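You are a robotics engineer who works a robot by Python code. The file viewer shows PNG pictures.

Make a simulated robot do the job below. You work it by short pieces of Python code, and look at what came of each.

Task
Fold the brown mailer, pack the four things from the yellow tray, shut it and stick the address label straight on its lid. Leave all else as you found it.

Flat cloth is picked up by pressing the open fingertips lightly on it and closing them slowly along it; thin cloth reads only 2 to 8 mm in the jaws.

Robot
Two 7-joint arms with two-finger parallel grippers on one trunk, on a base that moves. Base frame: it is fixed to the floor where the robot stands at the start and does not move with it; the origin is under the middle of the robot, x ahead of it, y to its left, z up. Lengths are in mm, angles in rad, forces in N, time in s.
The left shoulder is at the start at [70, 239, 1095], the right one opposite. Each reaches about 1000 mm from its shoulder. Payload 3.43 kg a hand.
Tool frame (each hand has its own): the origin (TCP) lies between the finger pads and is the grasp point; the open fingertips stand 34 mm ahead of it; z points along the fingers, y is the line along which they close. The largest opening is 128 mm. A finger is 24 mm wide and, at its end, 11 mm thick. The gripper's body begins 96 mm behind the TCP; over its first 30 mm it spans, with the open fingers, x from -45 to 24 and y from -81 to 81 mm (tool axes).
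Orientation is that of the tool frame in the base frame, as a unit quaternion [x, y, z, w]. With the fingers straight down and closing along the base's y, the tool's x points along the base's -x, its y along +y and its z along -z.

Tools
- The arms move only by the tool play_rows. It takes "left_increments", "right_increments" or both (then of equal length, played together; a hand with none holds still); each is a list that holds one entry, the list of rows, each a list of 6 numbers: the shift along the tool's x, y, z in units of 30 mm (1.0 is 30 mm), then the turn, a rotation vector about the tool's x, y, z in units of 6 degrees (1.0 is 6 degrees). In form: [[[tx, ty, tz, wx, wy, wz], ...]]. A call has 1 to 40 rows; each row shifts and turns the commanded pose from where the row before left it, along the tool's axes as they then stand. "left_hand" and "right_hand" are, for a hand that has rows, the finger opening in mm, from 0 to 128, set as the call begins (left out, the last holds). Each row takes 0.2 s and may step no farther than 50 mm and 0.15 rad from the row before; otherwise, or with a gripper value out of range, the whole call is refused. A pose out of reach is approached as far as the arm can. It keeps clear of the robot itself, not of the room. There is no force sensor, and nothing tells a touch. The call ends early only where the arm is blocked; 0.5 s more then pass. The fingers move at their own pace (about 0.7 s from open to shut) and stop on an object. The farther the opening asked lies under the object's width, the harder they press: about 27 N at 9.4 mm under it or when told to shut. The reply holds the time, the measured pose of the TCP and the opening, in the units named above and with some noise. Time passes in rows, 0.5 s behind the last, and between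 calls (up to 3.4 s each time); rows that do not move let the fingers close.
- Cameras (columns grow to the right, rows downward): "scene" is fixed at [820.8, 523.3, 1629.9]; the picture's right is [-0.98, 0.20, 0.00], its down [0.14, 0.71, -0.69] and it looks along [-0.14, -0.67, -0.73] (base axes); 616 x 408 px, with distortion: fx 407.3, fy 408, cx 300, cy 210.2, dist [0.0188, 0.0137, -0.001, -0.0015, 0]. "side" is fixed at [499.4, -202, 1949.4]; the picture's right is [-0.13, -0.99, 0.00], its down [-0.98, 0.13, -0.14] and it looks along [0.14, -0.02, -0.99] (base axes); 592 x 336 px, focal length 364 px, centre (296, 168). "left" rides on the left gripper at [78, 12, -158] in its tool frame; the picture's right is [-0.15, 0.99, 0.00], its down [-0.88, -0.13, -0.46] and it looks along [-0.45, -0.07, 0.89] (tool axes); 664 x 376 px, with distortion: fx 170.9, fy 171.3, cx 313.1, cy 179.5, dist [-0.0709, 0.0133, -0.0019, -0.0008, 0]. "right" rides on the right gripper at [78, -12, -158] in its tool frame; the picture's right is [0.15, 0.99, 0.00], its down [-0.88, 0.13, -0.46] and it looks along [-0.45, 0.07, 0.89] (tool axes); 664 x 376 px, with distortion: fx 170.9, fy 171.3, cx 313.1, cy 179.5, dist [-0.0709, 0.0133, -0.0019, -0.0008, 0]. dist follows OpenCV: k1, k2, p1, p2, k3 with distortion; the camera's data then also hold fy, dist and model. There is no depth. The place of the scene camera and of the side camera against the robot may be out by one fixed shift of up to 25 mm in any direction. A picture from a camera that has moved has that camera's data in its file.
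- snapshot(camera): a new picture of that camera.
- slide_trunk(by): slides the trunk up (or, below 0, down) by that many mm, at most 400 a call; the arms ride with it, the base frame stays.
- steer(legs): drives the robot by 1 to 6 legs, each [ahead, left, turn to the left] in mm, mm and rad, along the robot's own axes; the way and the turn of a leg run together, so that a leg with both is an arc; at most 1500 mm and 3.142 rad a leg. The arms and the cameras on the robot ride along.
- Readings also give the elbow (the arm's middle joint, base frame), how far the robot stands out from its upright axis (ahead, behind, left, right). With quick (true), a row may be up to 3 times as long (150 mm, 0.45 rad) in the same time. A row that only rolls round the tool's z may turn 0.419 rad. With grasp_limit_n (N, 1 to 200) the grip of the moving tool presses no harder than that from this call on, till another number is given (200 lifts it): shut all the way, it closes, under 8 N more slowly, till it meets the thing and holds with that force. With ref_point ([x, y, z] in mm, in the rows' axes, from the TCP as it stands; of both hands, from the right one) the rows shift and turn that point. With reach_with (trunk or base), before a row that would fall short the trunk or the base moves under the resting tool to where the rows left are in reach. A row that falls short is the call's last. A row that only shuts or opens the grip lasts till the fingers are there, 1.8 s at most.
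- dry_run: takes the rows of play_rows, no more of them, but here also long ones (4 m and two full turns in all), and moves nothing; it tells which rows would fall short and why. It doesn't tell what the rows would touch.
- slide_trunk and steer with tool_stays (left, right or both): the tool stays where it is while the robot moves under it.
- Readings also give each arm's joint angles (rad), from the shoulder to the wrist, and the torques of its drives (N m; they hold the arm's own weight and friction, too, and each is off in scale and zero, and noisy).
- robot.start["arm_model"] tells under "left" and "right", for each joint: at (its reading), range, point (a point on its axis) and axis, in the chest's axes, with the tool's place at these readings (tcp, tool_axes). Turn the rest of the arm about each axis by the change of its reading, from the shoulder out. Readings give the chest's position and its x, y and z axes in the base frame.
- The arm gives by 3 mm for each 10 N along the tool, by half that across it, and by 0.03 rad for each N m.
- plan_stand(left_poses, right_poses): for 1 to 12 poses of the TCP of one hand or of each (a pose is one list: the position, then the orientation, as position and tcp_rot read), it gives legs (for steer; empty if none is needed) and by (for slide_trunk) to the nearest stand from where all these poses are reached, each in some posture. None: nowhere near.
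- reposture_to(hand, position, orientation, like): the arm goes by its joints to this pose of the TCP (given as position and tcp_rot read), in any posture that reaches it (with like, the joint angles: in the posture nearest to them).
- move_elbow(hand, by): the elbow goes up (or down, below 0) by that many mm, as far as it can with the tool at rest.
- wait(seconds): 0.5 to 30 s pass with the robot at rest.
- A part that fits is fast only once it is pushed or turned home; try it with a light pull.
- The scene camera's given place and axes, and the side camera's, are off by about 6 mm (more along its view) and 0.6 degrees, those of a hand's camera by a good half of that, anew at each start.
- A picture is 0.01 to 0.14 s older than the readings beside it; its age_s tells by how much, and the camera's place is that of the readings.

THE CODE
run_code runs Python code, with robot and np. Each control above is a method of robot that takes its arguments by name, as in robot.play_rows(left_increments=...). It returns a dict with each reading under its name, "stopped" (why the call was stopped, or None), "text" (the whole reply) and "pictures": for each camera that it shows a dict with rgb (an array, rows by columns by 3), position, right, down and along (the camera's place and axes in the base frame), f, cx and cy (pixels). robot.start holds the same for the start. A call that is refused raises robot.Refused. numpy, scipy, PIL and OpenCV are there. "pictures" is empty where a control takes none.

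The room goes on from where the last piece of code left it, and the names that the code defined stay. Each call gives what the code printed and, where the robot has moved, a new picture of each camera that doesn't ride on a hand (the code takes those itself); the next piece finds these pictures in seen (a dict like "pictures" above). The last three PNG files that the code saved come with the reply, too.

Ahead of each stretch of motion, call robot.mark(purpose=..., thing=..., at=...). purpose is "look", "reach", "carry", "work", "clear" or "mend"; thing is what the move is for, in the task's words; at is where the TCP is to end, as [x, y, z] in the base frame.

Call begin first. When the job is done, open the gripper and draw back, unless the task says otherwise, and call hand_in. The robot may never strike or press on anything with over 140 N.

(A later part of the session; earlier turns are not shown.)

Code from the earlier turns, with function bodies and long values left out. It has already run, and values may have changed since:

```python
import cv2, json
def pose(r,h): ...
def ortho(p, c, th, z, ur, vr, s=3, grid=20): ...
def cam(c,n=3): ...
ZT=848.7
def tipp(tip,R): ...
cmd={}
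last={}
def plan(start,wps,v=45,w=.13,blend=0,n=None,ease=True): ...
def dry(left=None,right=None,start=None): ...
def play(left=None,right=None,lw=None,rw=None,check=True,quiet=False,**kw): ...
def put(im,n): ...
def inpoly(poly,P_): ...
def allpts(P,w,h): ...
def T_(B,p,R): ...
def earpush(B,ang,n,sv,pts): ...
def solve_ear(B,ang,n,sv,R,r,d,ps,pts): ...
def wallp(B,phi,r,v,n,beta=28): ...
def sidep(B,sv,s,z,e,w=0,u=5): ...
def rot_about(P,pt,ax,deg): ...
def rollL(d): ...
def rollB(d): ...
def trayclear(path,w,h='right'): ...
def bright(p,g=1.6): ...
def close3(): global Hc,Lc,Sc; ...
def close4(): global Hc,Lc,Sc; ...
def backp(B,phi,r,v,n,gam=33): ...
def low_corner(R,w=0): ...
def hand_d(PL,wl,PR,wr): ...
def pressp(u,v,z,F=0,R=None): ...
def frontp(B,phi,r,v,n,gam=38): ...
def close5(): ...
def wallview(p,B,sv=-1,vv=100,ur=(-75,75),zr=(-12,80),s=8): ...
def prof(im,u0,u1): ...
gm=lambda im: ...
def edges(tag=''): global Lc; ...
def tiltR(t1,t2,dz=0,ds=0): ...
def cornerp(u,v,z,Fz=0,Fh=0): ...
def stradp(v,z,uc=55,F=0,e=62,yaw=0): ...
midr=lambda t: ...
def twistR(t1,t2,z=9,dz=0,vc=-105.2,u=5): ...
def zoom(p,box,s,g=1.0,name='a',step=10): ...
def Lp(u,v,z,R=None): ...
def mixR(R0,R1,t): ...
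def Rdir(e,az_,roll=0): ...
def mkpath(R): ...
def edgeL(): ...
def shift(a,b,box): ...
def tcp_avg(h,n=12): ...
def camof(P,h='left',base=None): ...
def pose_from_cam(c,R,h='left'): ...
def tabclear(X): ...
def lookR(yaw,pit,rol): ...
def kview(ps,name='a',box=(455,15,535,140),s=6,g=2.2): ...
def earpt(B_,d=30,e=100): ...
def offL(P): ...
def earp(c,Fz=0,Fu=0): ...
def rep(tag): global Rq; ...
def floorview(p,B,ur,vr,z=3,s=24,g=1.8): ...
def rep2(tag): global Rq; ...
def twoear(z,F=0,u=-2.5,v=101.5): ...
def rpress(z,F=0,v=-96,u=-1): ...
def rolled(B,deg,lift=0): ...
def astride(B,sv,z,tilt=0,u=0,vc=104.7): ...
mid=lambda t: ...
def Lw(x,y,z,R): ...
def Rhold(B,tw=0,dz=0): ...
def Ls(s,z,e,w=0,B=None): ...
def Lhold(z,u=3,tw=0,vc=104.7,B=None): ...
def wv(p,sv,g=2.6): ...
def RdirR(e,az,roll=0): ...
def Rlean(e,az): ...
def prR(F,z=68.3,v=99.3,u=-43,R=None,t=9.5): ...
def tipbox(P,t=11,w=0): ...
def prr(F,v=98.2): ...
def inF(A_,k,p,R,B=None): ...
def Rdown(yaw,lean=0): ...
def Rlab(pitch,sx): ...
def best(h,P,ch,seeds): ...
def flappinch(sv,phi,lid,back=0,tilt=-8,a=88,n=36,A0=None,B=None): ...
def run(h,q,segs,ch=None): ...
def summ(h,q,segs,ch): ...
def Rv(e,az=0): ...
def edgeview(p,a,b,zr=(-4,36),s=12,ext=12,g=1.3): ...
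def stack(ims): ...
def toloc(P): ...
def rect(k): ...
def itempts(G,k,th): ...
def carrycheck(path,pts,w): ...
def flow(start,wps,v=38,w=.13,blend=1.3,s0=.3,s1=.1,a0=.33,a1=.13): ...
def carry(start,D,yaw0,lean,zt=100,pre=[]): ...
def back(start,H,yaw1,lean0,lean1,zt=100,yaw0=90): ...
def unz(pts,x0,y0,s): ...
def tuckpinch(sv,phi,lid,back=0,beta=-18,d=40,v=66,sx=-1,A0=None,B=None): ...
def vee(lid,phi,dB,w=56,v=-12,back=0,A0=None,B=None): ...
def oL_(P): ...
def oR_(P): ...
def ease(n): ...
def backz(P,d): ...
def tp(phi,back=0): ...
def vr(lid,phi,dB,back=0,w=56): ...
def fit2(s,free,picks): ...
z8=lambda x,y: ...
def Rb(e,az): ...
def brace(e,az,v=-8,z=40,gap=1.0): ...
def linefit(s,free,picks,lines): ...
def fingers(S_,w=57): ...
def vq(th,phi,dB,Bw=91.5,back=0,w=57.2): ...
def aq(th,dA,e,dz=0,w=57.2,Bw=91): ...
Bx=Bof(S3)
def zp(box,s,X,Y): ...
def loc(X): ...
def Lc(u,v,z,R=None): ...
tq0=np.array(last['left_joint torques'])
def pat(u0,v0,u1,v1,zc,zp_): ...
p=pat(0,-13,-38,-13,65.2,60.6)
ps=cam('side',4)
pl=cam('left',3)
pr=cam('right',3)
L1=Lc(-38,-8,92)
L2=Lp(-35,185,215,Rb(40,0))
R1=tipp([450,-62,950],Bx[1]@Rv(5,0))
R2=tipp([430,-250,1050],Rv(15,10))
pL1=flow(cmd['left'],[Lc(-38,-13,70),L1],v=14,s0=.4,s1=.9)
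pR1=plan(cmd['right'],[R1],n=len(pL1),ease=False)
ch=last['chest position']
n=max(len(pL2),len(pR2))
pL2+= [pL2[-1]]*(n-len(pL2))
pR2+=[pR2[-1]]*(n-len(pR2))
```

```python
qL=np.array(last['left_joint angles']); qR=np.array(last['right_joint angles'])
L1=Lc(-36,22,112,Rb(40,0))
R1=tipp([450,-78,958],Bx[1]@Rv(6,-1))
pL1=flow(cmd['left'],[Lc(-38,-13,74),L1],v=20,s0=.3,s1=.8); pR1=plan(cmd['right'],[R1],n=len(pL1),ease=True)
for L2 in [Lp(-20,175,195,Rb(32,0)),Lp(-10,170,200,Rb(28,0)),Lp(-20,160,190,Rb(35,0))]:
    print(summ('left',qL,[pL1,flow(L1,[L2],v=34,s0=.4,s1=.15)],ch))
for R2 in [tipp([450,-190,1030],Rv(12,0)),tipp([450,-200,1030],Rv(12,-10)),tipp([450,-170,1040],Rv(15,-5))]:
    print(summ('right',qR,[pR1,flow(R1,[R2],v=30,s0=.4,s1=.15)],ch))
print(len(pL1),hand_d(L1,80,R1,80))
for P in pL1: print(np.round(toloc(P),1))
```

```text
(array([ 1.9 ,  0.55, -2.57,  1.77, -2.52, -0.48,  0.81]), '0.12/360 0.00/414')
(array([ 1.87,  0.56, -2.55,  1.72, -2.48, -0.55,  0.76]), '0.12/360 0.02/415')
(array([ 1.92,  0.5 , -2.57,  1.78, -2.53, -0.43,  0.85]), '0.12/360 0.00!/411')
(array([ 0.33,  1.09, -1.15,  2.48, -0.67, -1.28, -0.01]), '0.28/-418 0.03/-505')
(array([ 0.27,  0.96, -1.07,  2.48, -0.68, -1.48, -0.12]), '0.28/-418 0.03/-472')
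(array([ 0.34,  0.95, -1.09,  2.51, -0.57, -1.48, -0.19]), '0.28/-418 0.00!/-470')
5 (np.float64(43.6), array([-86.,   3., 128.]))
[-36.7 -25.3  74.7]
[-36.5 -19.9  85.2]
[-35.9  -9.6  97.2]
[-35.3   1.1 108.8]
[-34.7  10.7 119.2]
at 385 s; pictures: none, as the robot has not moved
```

```python
for L2 in [Lp(10,170,195,Rb(28,0)),Lp(20,165,190,Rb(25,0)),Lp(10,170,185,Rb(22,0))]:
    print(summ('left',qL,[pL1,flow(L1,[L2],v=34,s0=.4,s1=.15)],ch))
for R2 in [tipp([470,-220,1000],Rv(8,-3)),tipp([480,-230,1020],Rv(6,-6)),tipp([460,-210,990],Rv(4,-4))]:
    print(summ('right',qR,[pR1,flow(R1,[R2],v=30,s0=.4,s1=.15)],ch))
```

```text
(array([ 1.84,  0.53, -2.54,  1.64, -2.5 , -0.59,  0.8 ]), '0.12/360 0.01/413')
(array([ 1.78,  0.54, -2.5 ,  1.58, -2.5 , -0.64,  0.79]), '0.12/360 0.05/414')
(array([ 1.74,  0.58, -2.47,  1.6 , -2.49, -0.66,  0.74]), '0.12/360 0.07/417')
(array([ 0.28,  1.08, -1.14,  2.33, -0.82, -1.23,  0.13]), '0.28/-418 0.19/-502')
(array([ 0.29,  1.07, -1.11,  2.34, -0.81, -1.28,  0.11]), '0.28/-418 0.18/-499')
(array([ 0.23,  1.02, -1.16,  2.28, -0.97, -1.27,  0.17]), '0.28/-418 0.23/-489')
at 385 s; pictures: none, as the robot has not moved
```

```python
L2=Lp(15,170,190,Rb(23,0)); R2=tipp([465,-235,1015],Rv(6,-6))
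pL2=flow(L1,[L2],v=30,s0=.4,s1=.15); pR2=flow(R1,[R2],v=30,s0=.4,s1=.15)
print(summ('right',qR,[pR1,pR2],ch),summ('left',qL,[pL1,pL2],ch))
robot.mark(purpose='clear',thing='brown mailer with its label',at=[float(x) for x in L2[0]])
play(left=pL1,right=pR1,quiet=True)
play(left=pL2,right=pR2,lw=80,rw=80)
ps=cam('side',5); pc=cam('scene',5); pl=cam('left',4); pr=cam('right',4)
put(ortho(ps,Bx[0],np.deg2rad(3.8),ZT+65,(-100,100),(-140,140),s=4),'a')
put(ortho(pc,Bx[0],np.deg2rad(3.8),ZT+65,(-100,100),(-140,140),s=4),'b')
put(cv2.resize(pl['rgb'],None,fx=2,fy=2,interpolation=cv2.INTER_CUBIC),'c')
```

```text
(array([ 0.26,  1.09, -1.12,  2.35, -0.85, -1.29,  0.13]), '0.28/-418 0.17/-504') (array([ 1.76,  0.57, -2.48,  1.59, -2.51, -0.65,  0.77]), '0.12/360 0.06/413')
left tip [ 554.21  147.2  1039.34] err [-1.15  3.29  0.72] rot [ 0.14  0.01 -0.11] w 79.5 q [ 1.74  0.62 -2.41  1.62 -2.62 -0.61  0.84] elb [349.2, 573.2, 1371.8]
right tip [ 463.46 -235.51 1014.62] err [-1.57 -0.73 -0.45] rot [ 0.27 -0.16  0.36] w 80.0 q [ 0.56  1.14 -1.5   2.36 -0.87 -1.42  0.26] elb [101.0, -515.2, 1157.9]
t 390.5 chest [-78.0, 100.1, 1332.9]
at 390 s; pictures: scene, side, a.png, b.png, c.png
```

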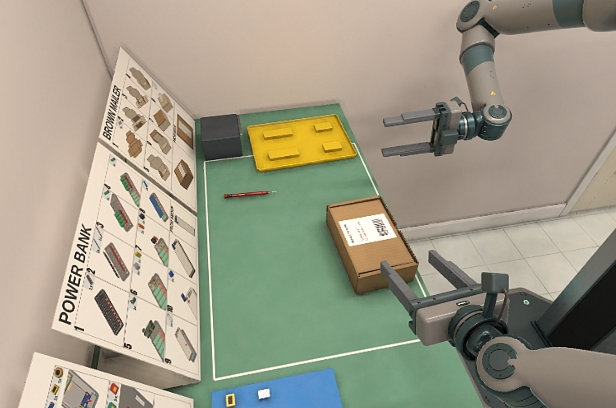

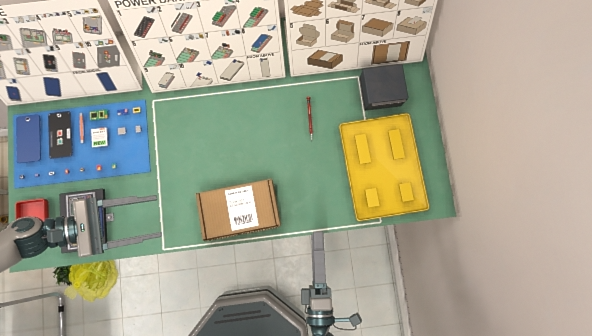

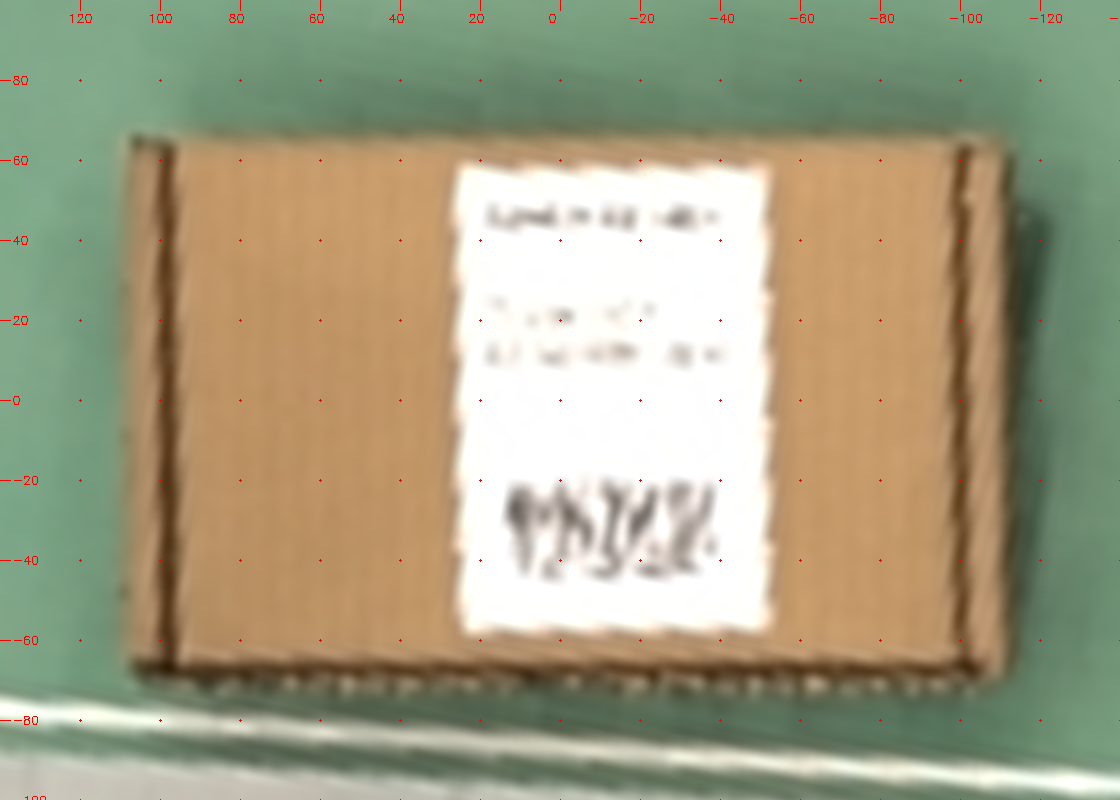

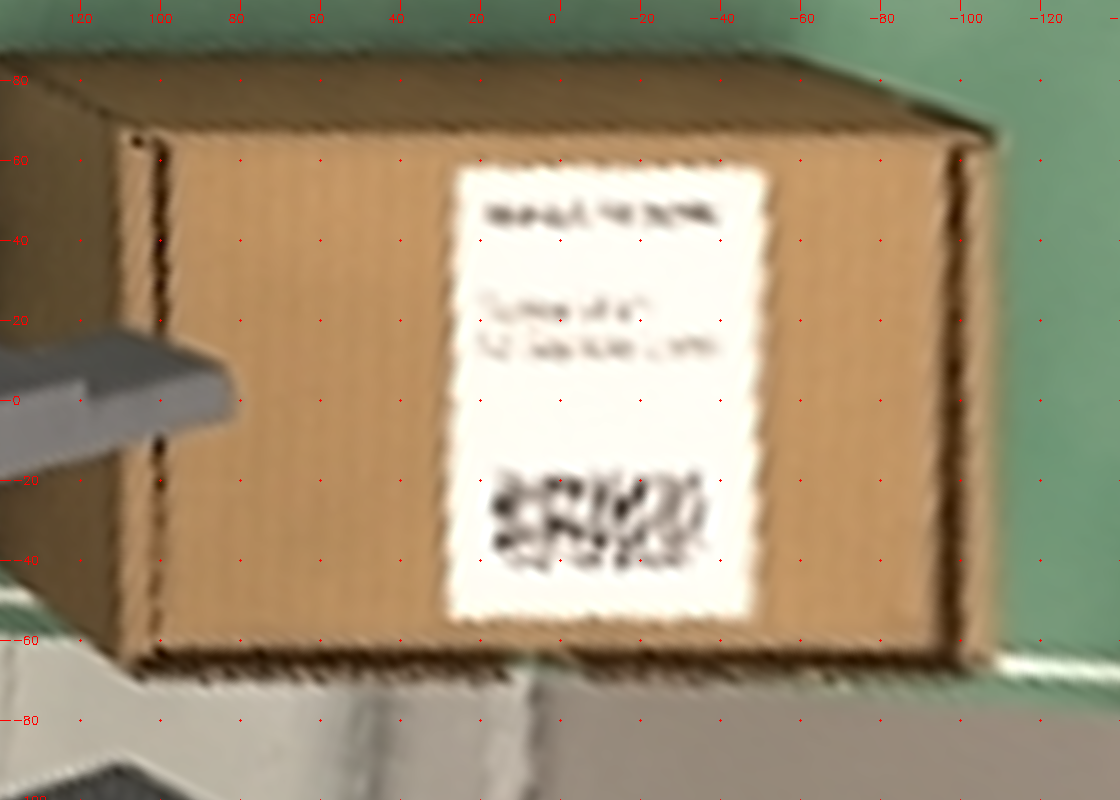

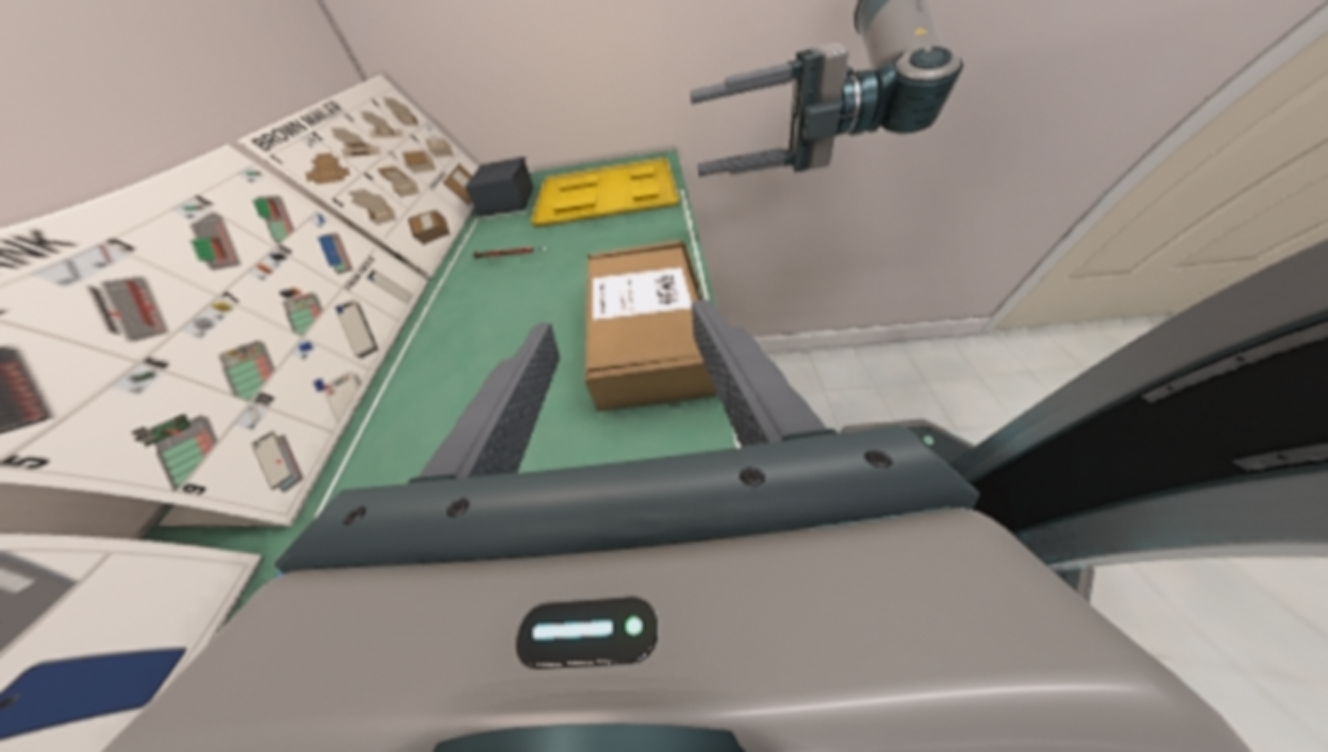

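```python
s0=robot.start['pictures']
for c,p,n in(('side',ps,'a'),('scene',pc,'b')):
    im=np.vstack([s0[c]['rgb'],p['rgb']]).astype(np.uint8); put(cv2.resize(im,None,fx=1.8,fy=1.8,interpolation=cv2.INTER_CUBIC),n)
o=ortho(ps,Bx[0],np.deg2rad(3.8),ZT+65,(-80,80),(-120,120),s=4,grid=0).astype(float)
m=(o[...,2]>190).astype(np.uint8); m[int(145*4):]=0
cn=max(cv2.findContours(m,cv2.RETR_EXTERNAL,cv2.CHAIN_APPROX_NONE)[0],key=cv2.contourArea)
r=cv2.minAreaRect(cn); print('label centre u,v',80-r[0][1]/4,120-r[0][0]/4,'size',np.array(r[1])/4,'angle',r[2])
g=o.mean(2); rows=np.arange(100,540)
for x0,x1 in((70,105),(860,900)):
    xs=x0+g[rows,x0:x1].argmin(1); print('lid side edge deg',np.degrees(np.polyfit(rows,xs,1)[0]))
for side in(0,1):
    rr=np.arange(110,530); xs=[(np.nonzero(m[y])[0].min() if side==0 else np.nonzero(m[y])[0].max()) for y in rr]; print('label side edge deg',np.degrees(np.polyfit(rr,xs,1)[0]))
put(cv2.resize(pr['rgb'],None,fx=2,fy=2,interpolation=cv2.INTER_CUBIC),'c')
```

```text
label centre u,v 0.5770339965820312 -12.99884033203125 size [116.26  77.95] angle 89.66688537597656
lid side edge deg 0.3270606133366045
lid side edge deg 0.19337021899783596
label side edge deg 0.5048070765534647
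label side edge deg 0.27473639785693865
at 390 s; pictures: a.png, b.png, c.png
```

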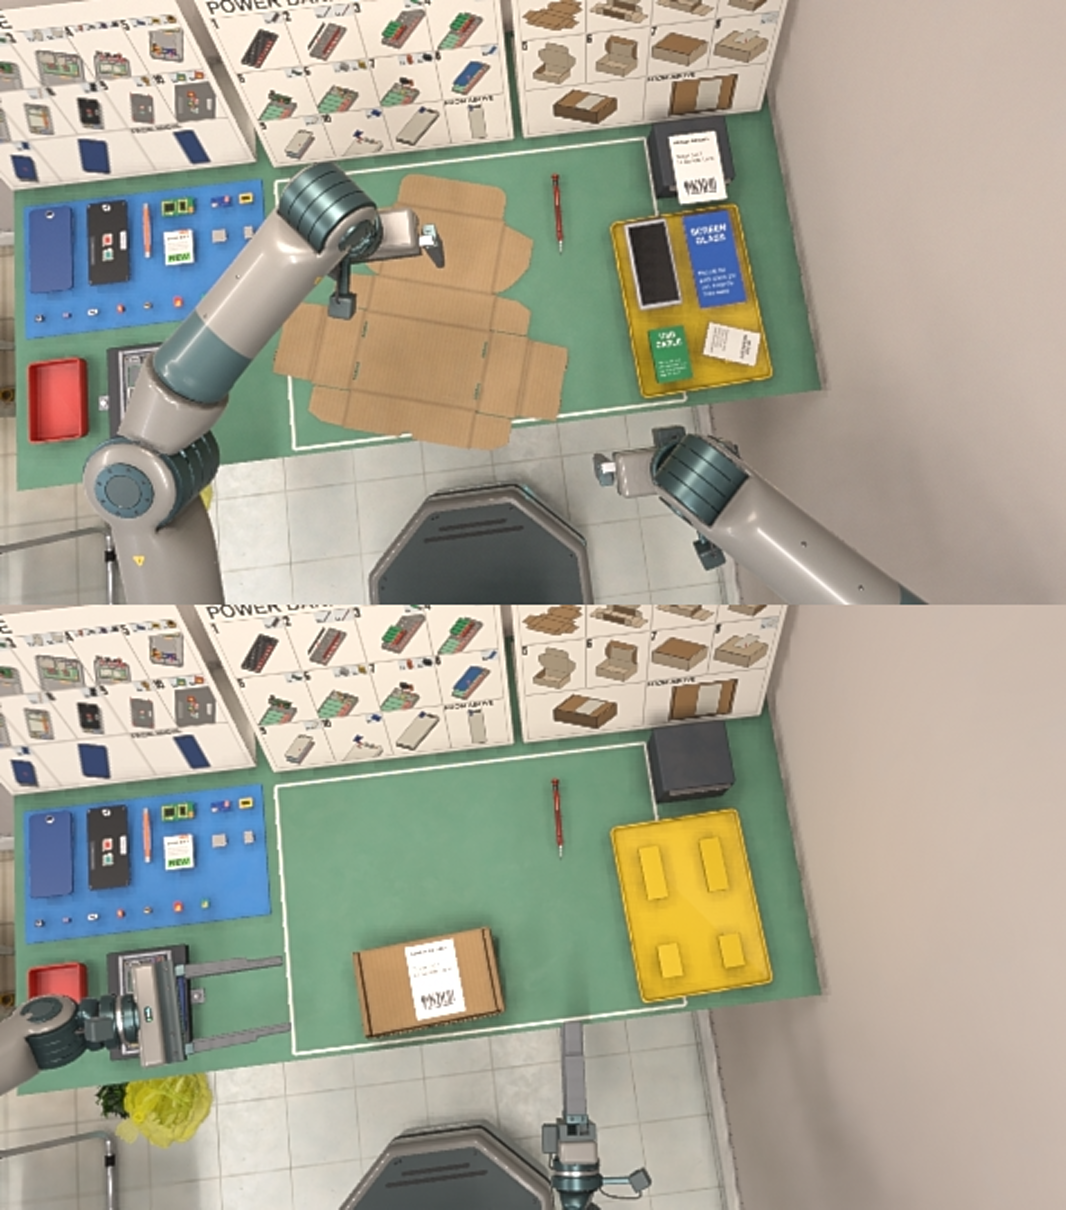

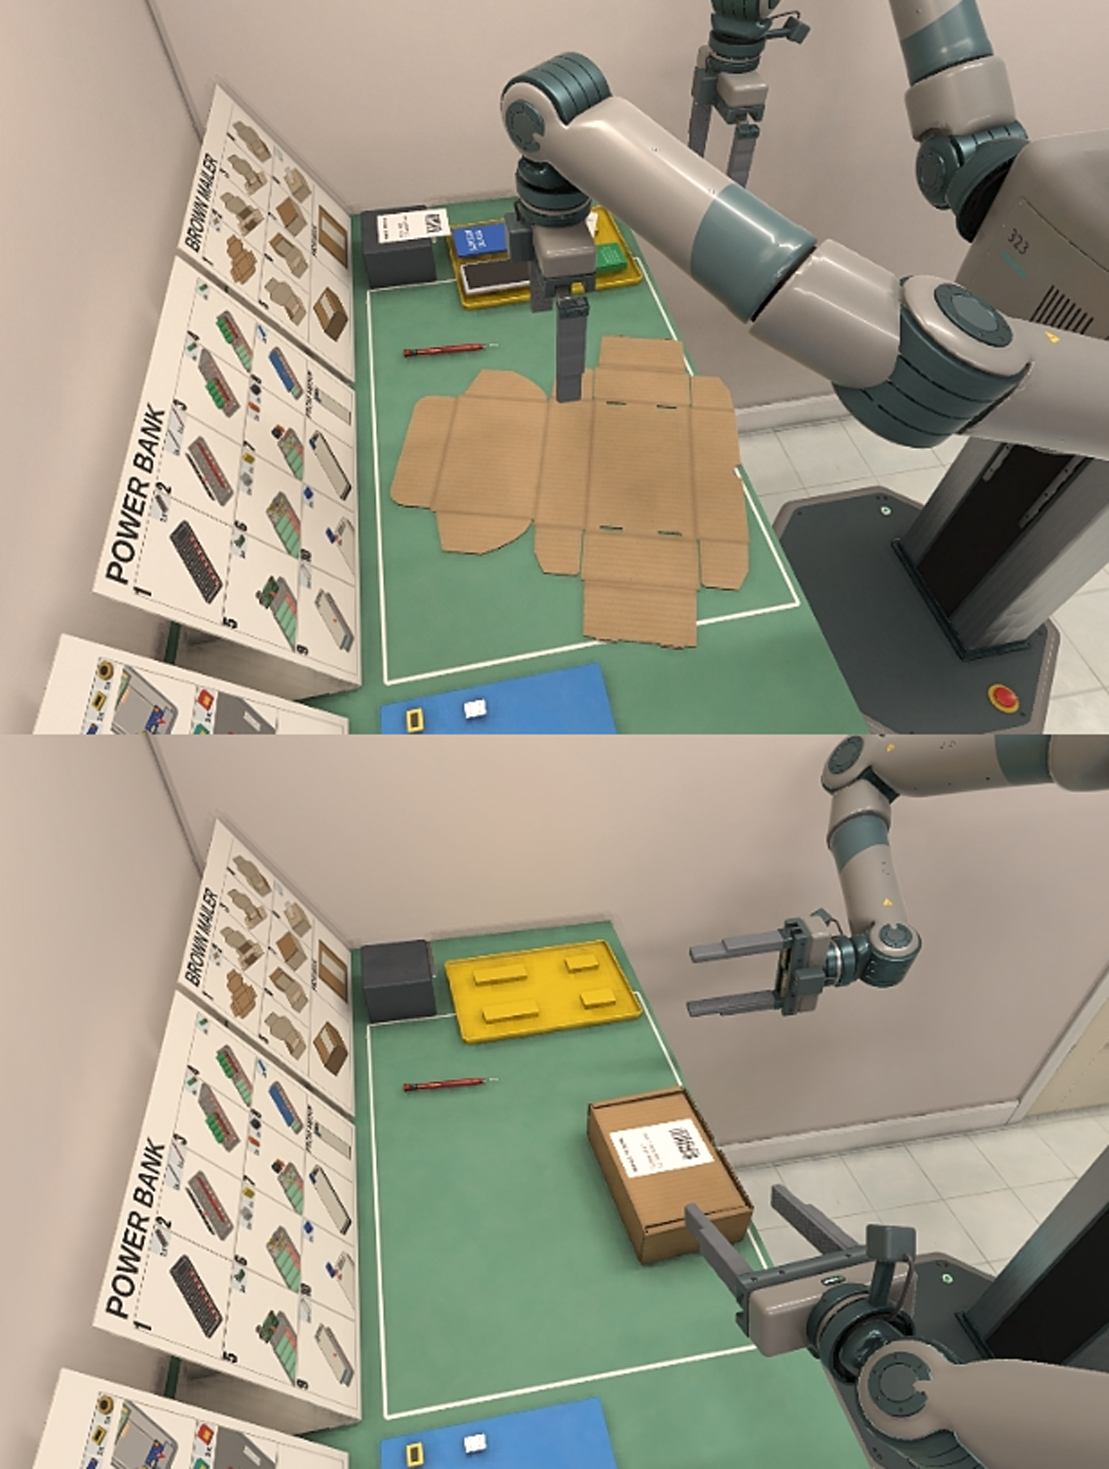

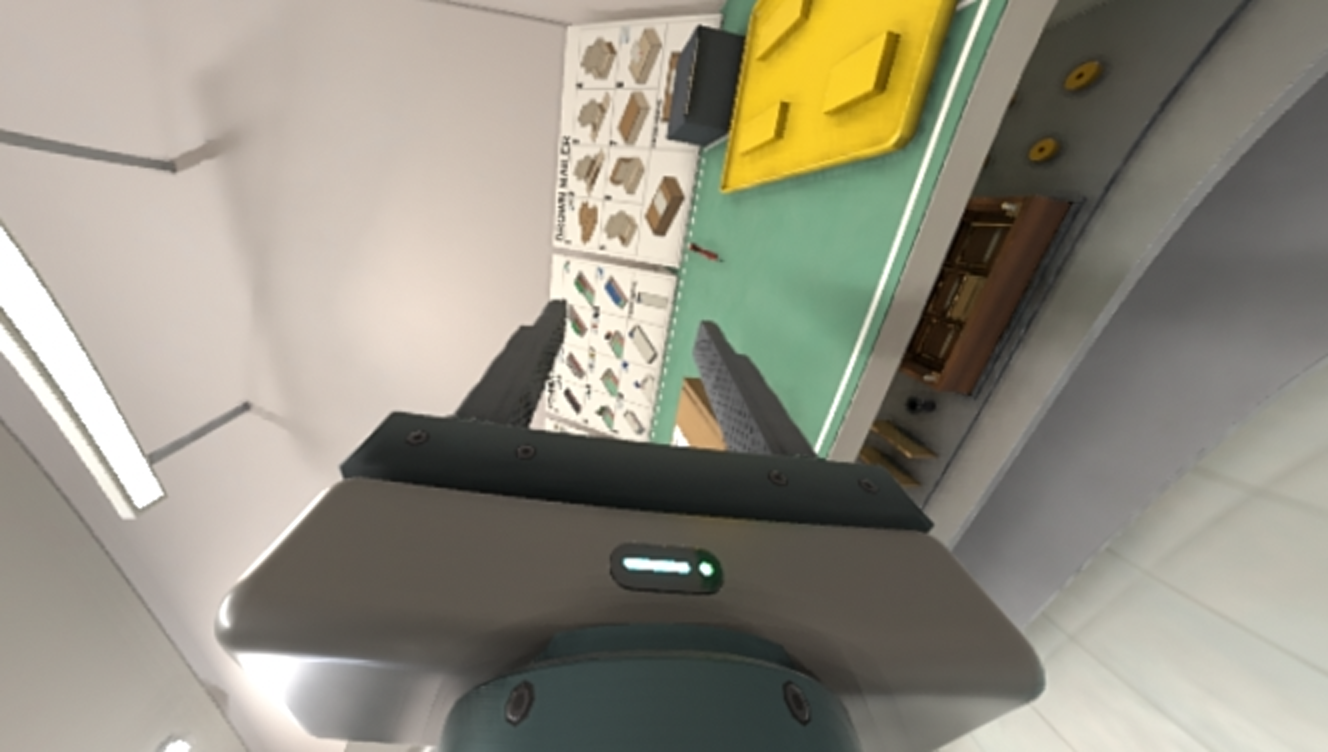

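Request:
hand_in()

```text
Handed in.
```

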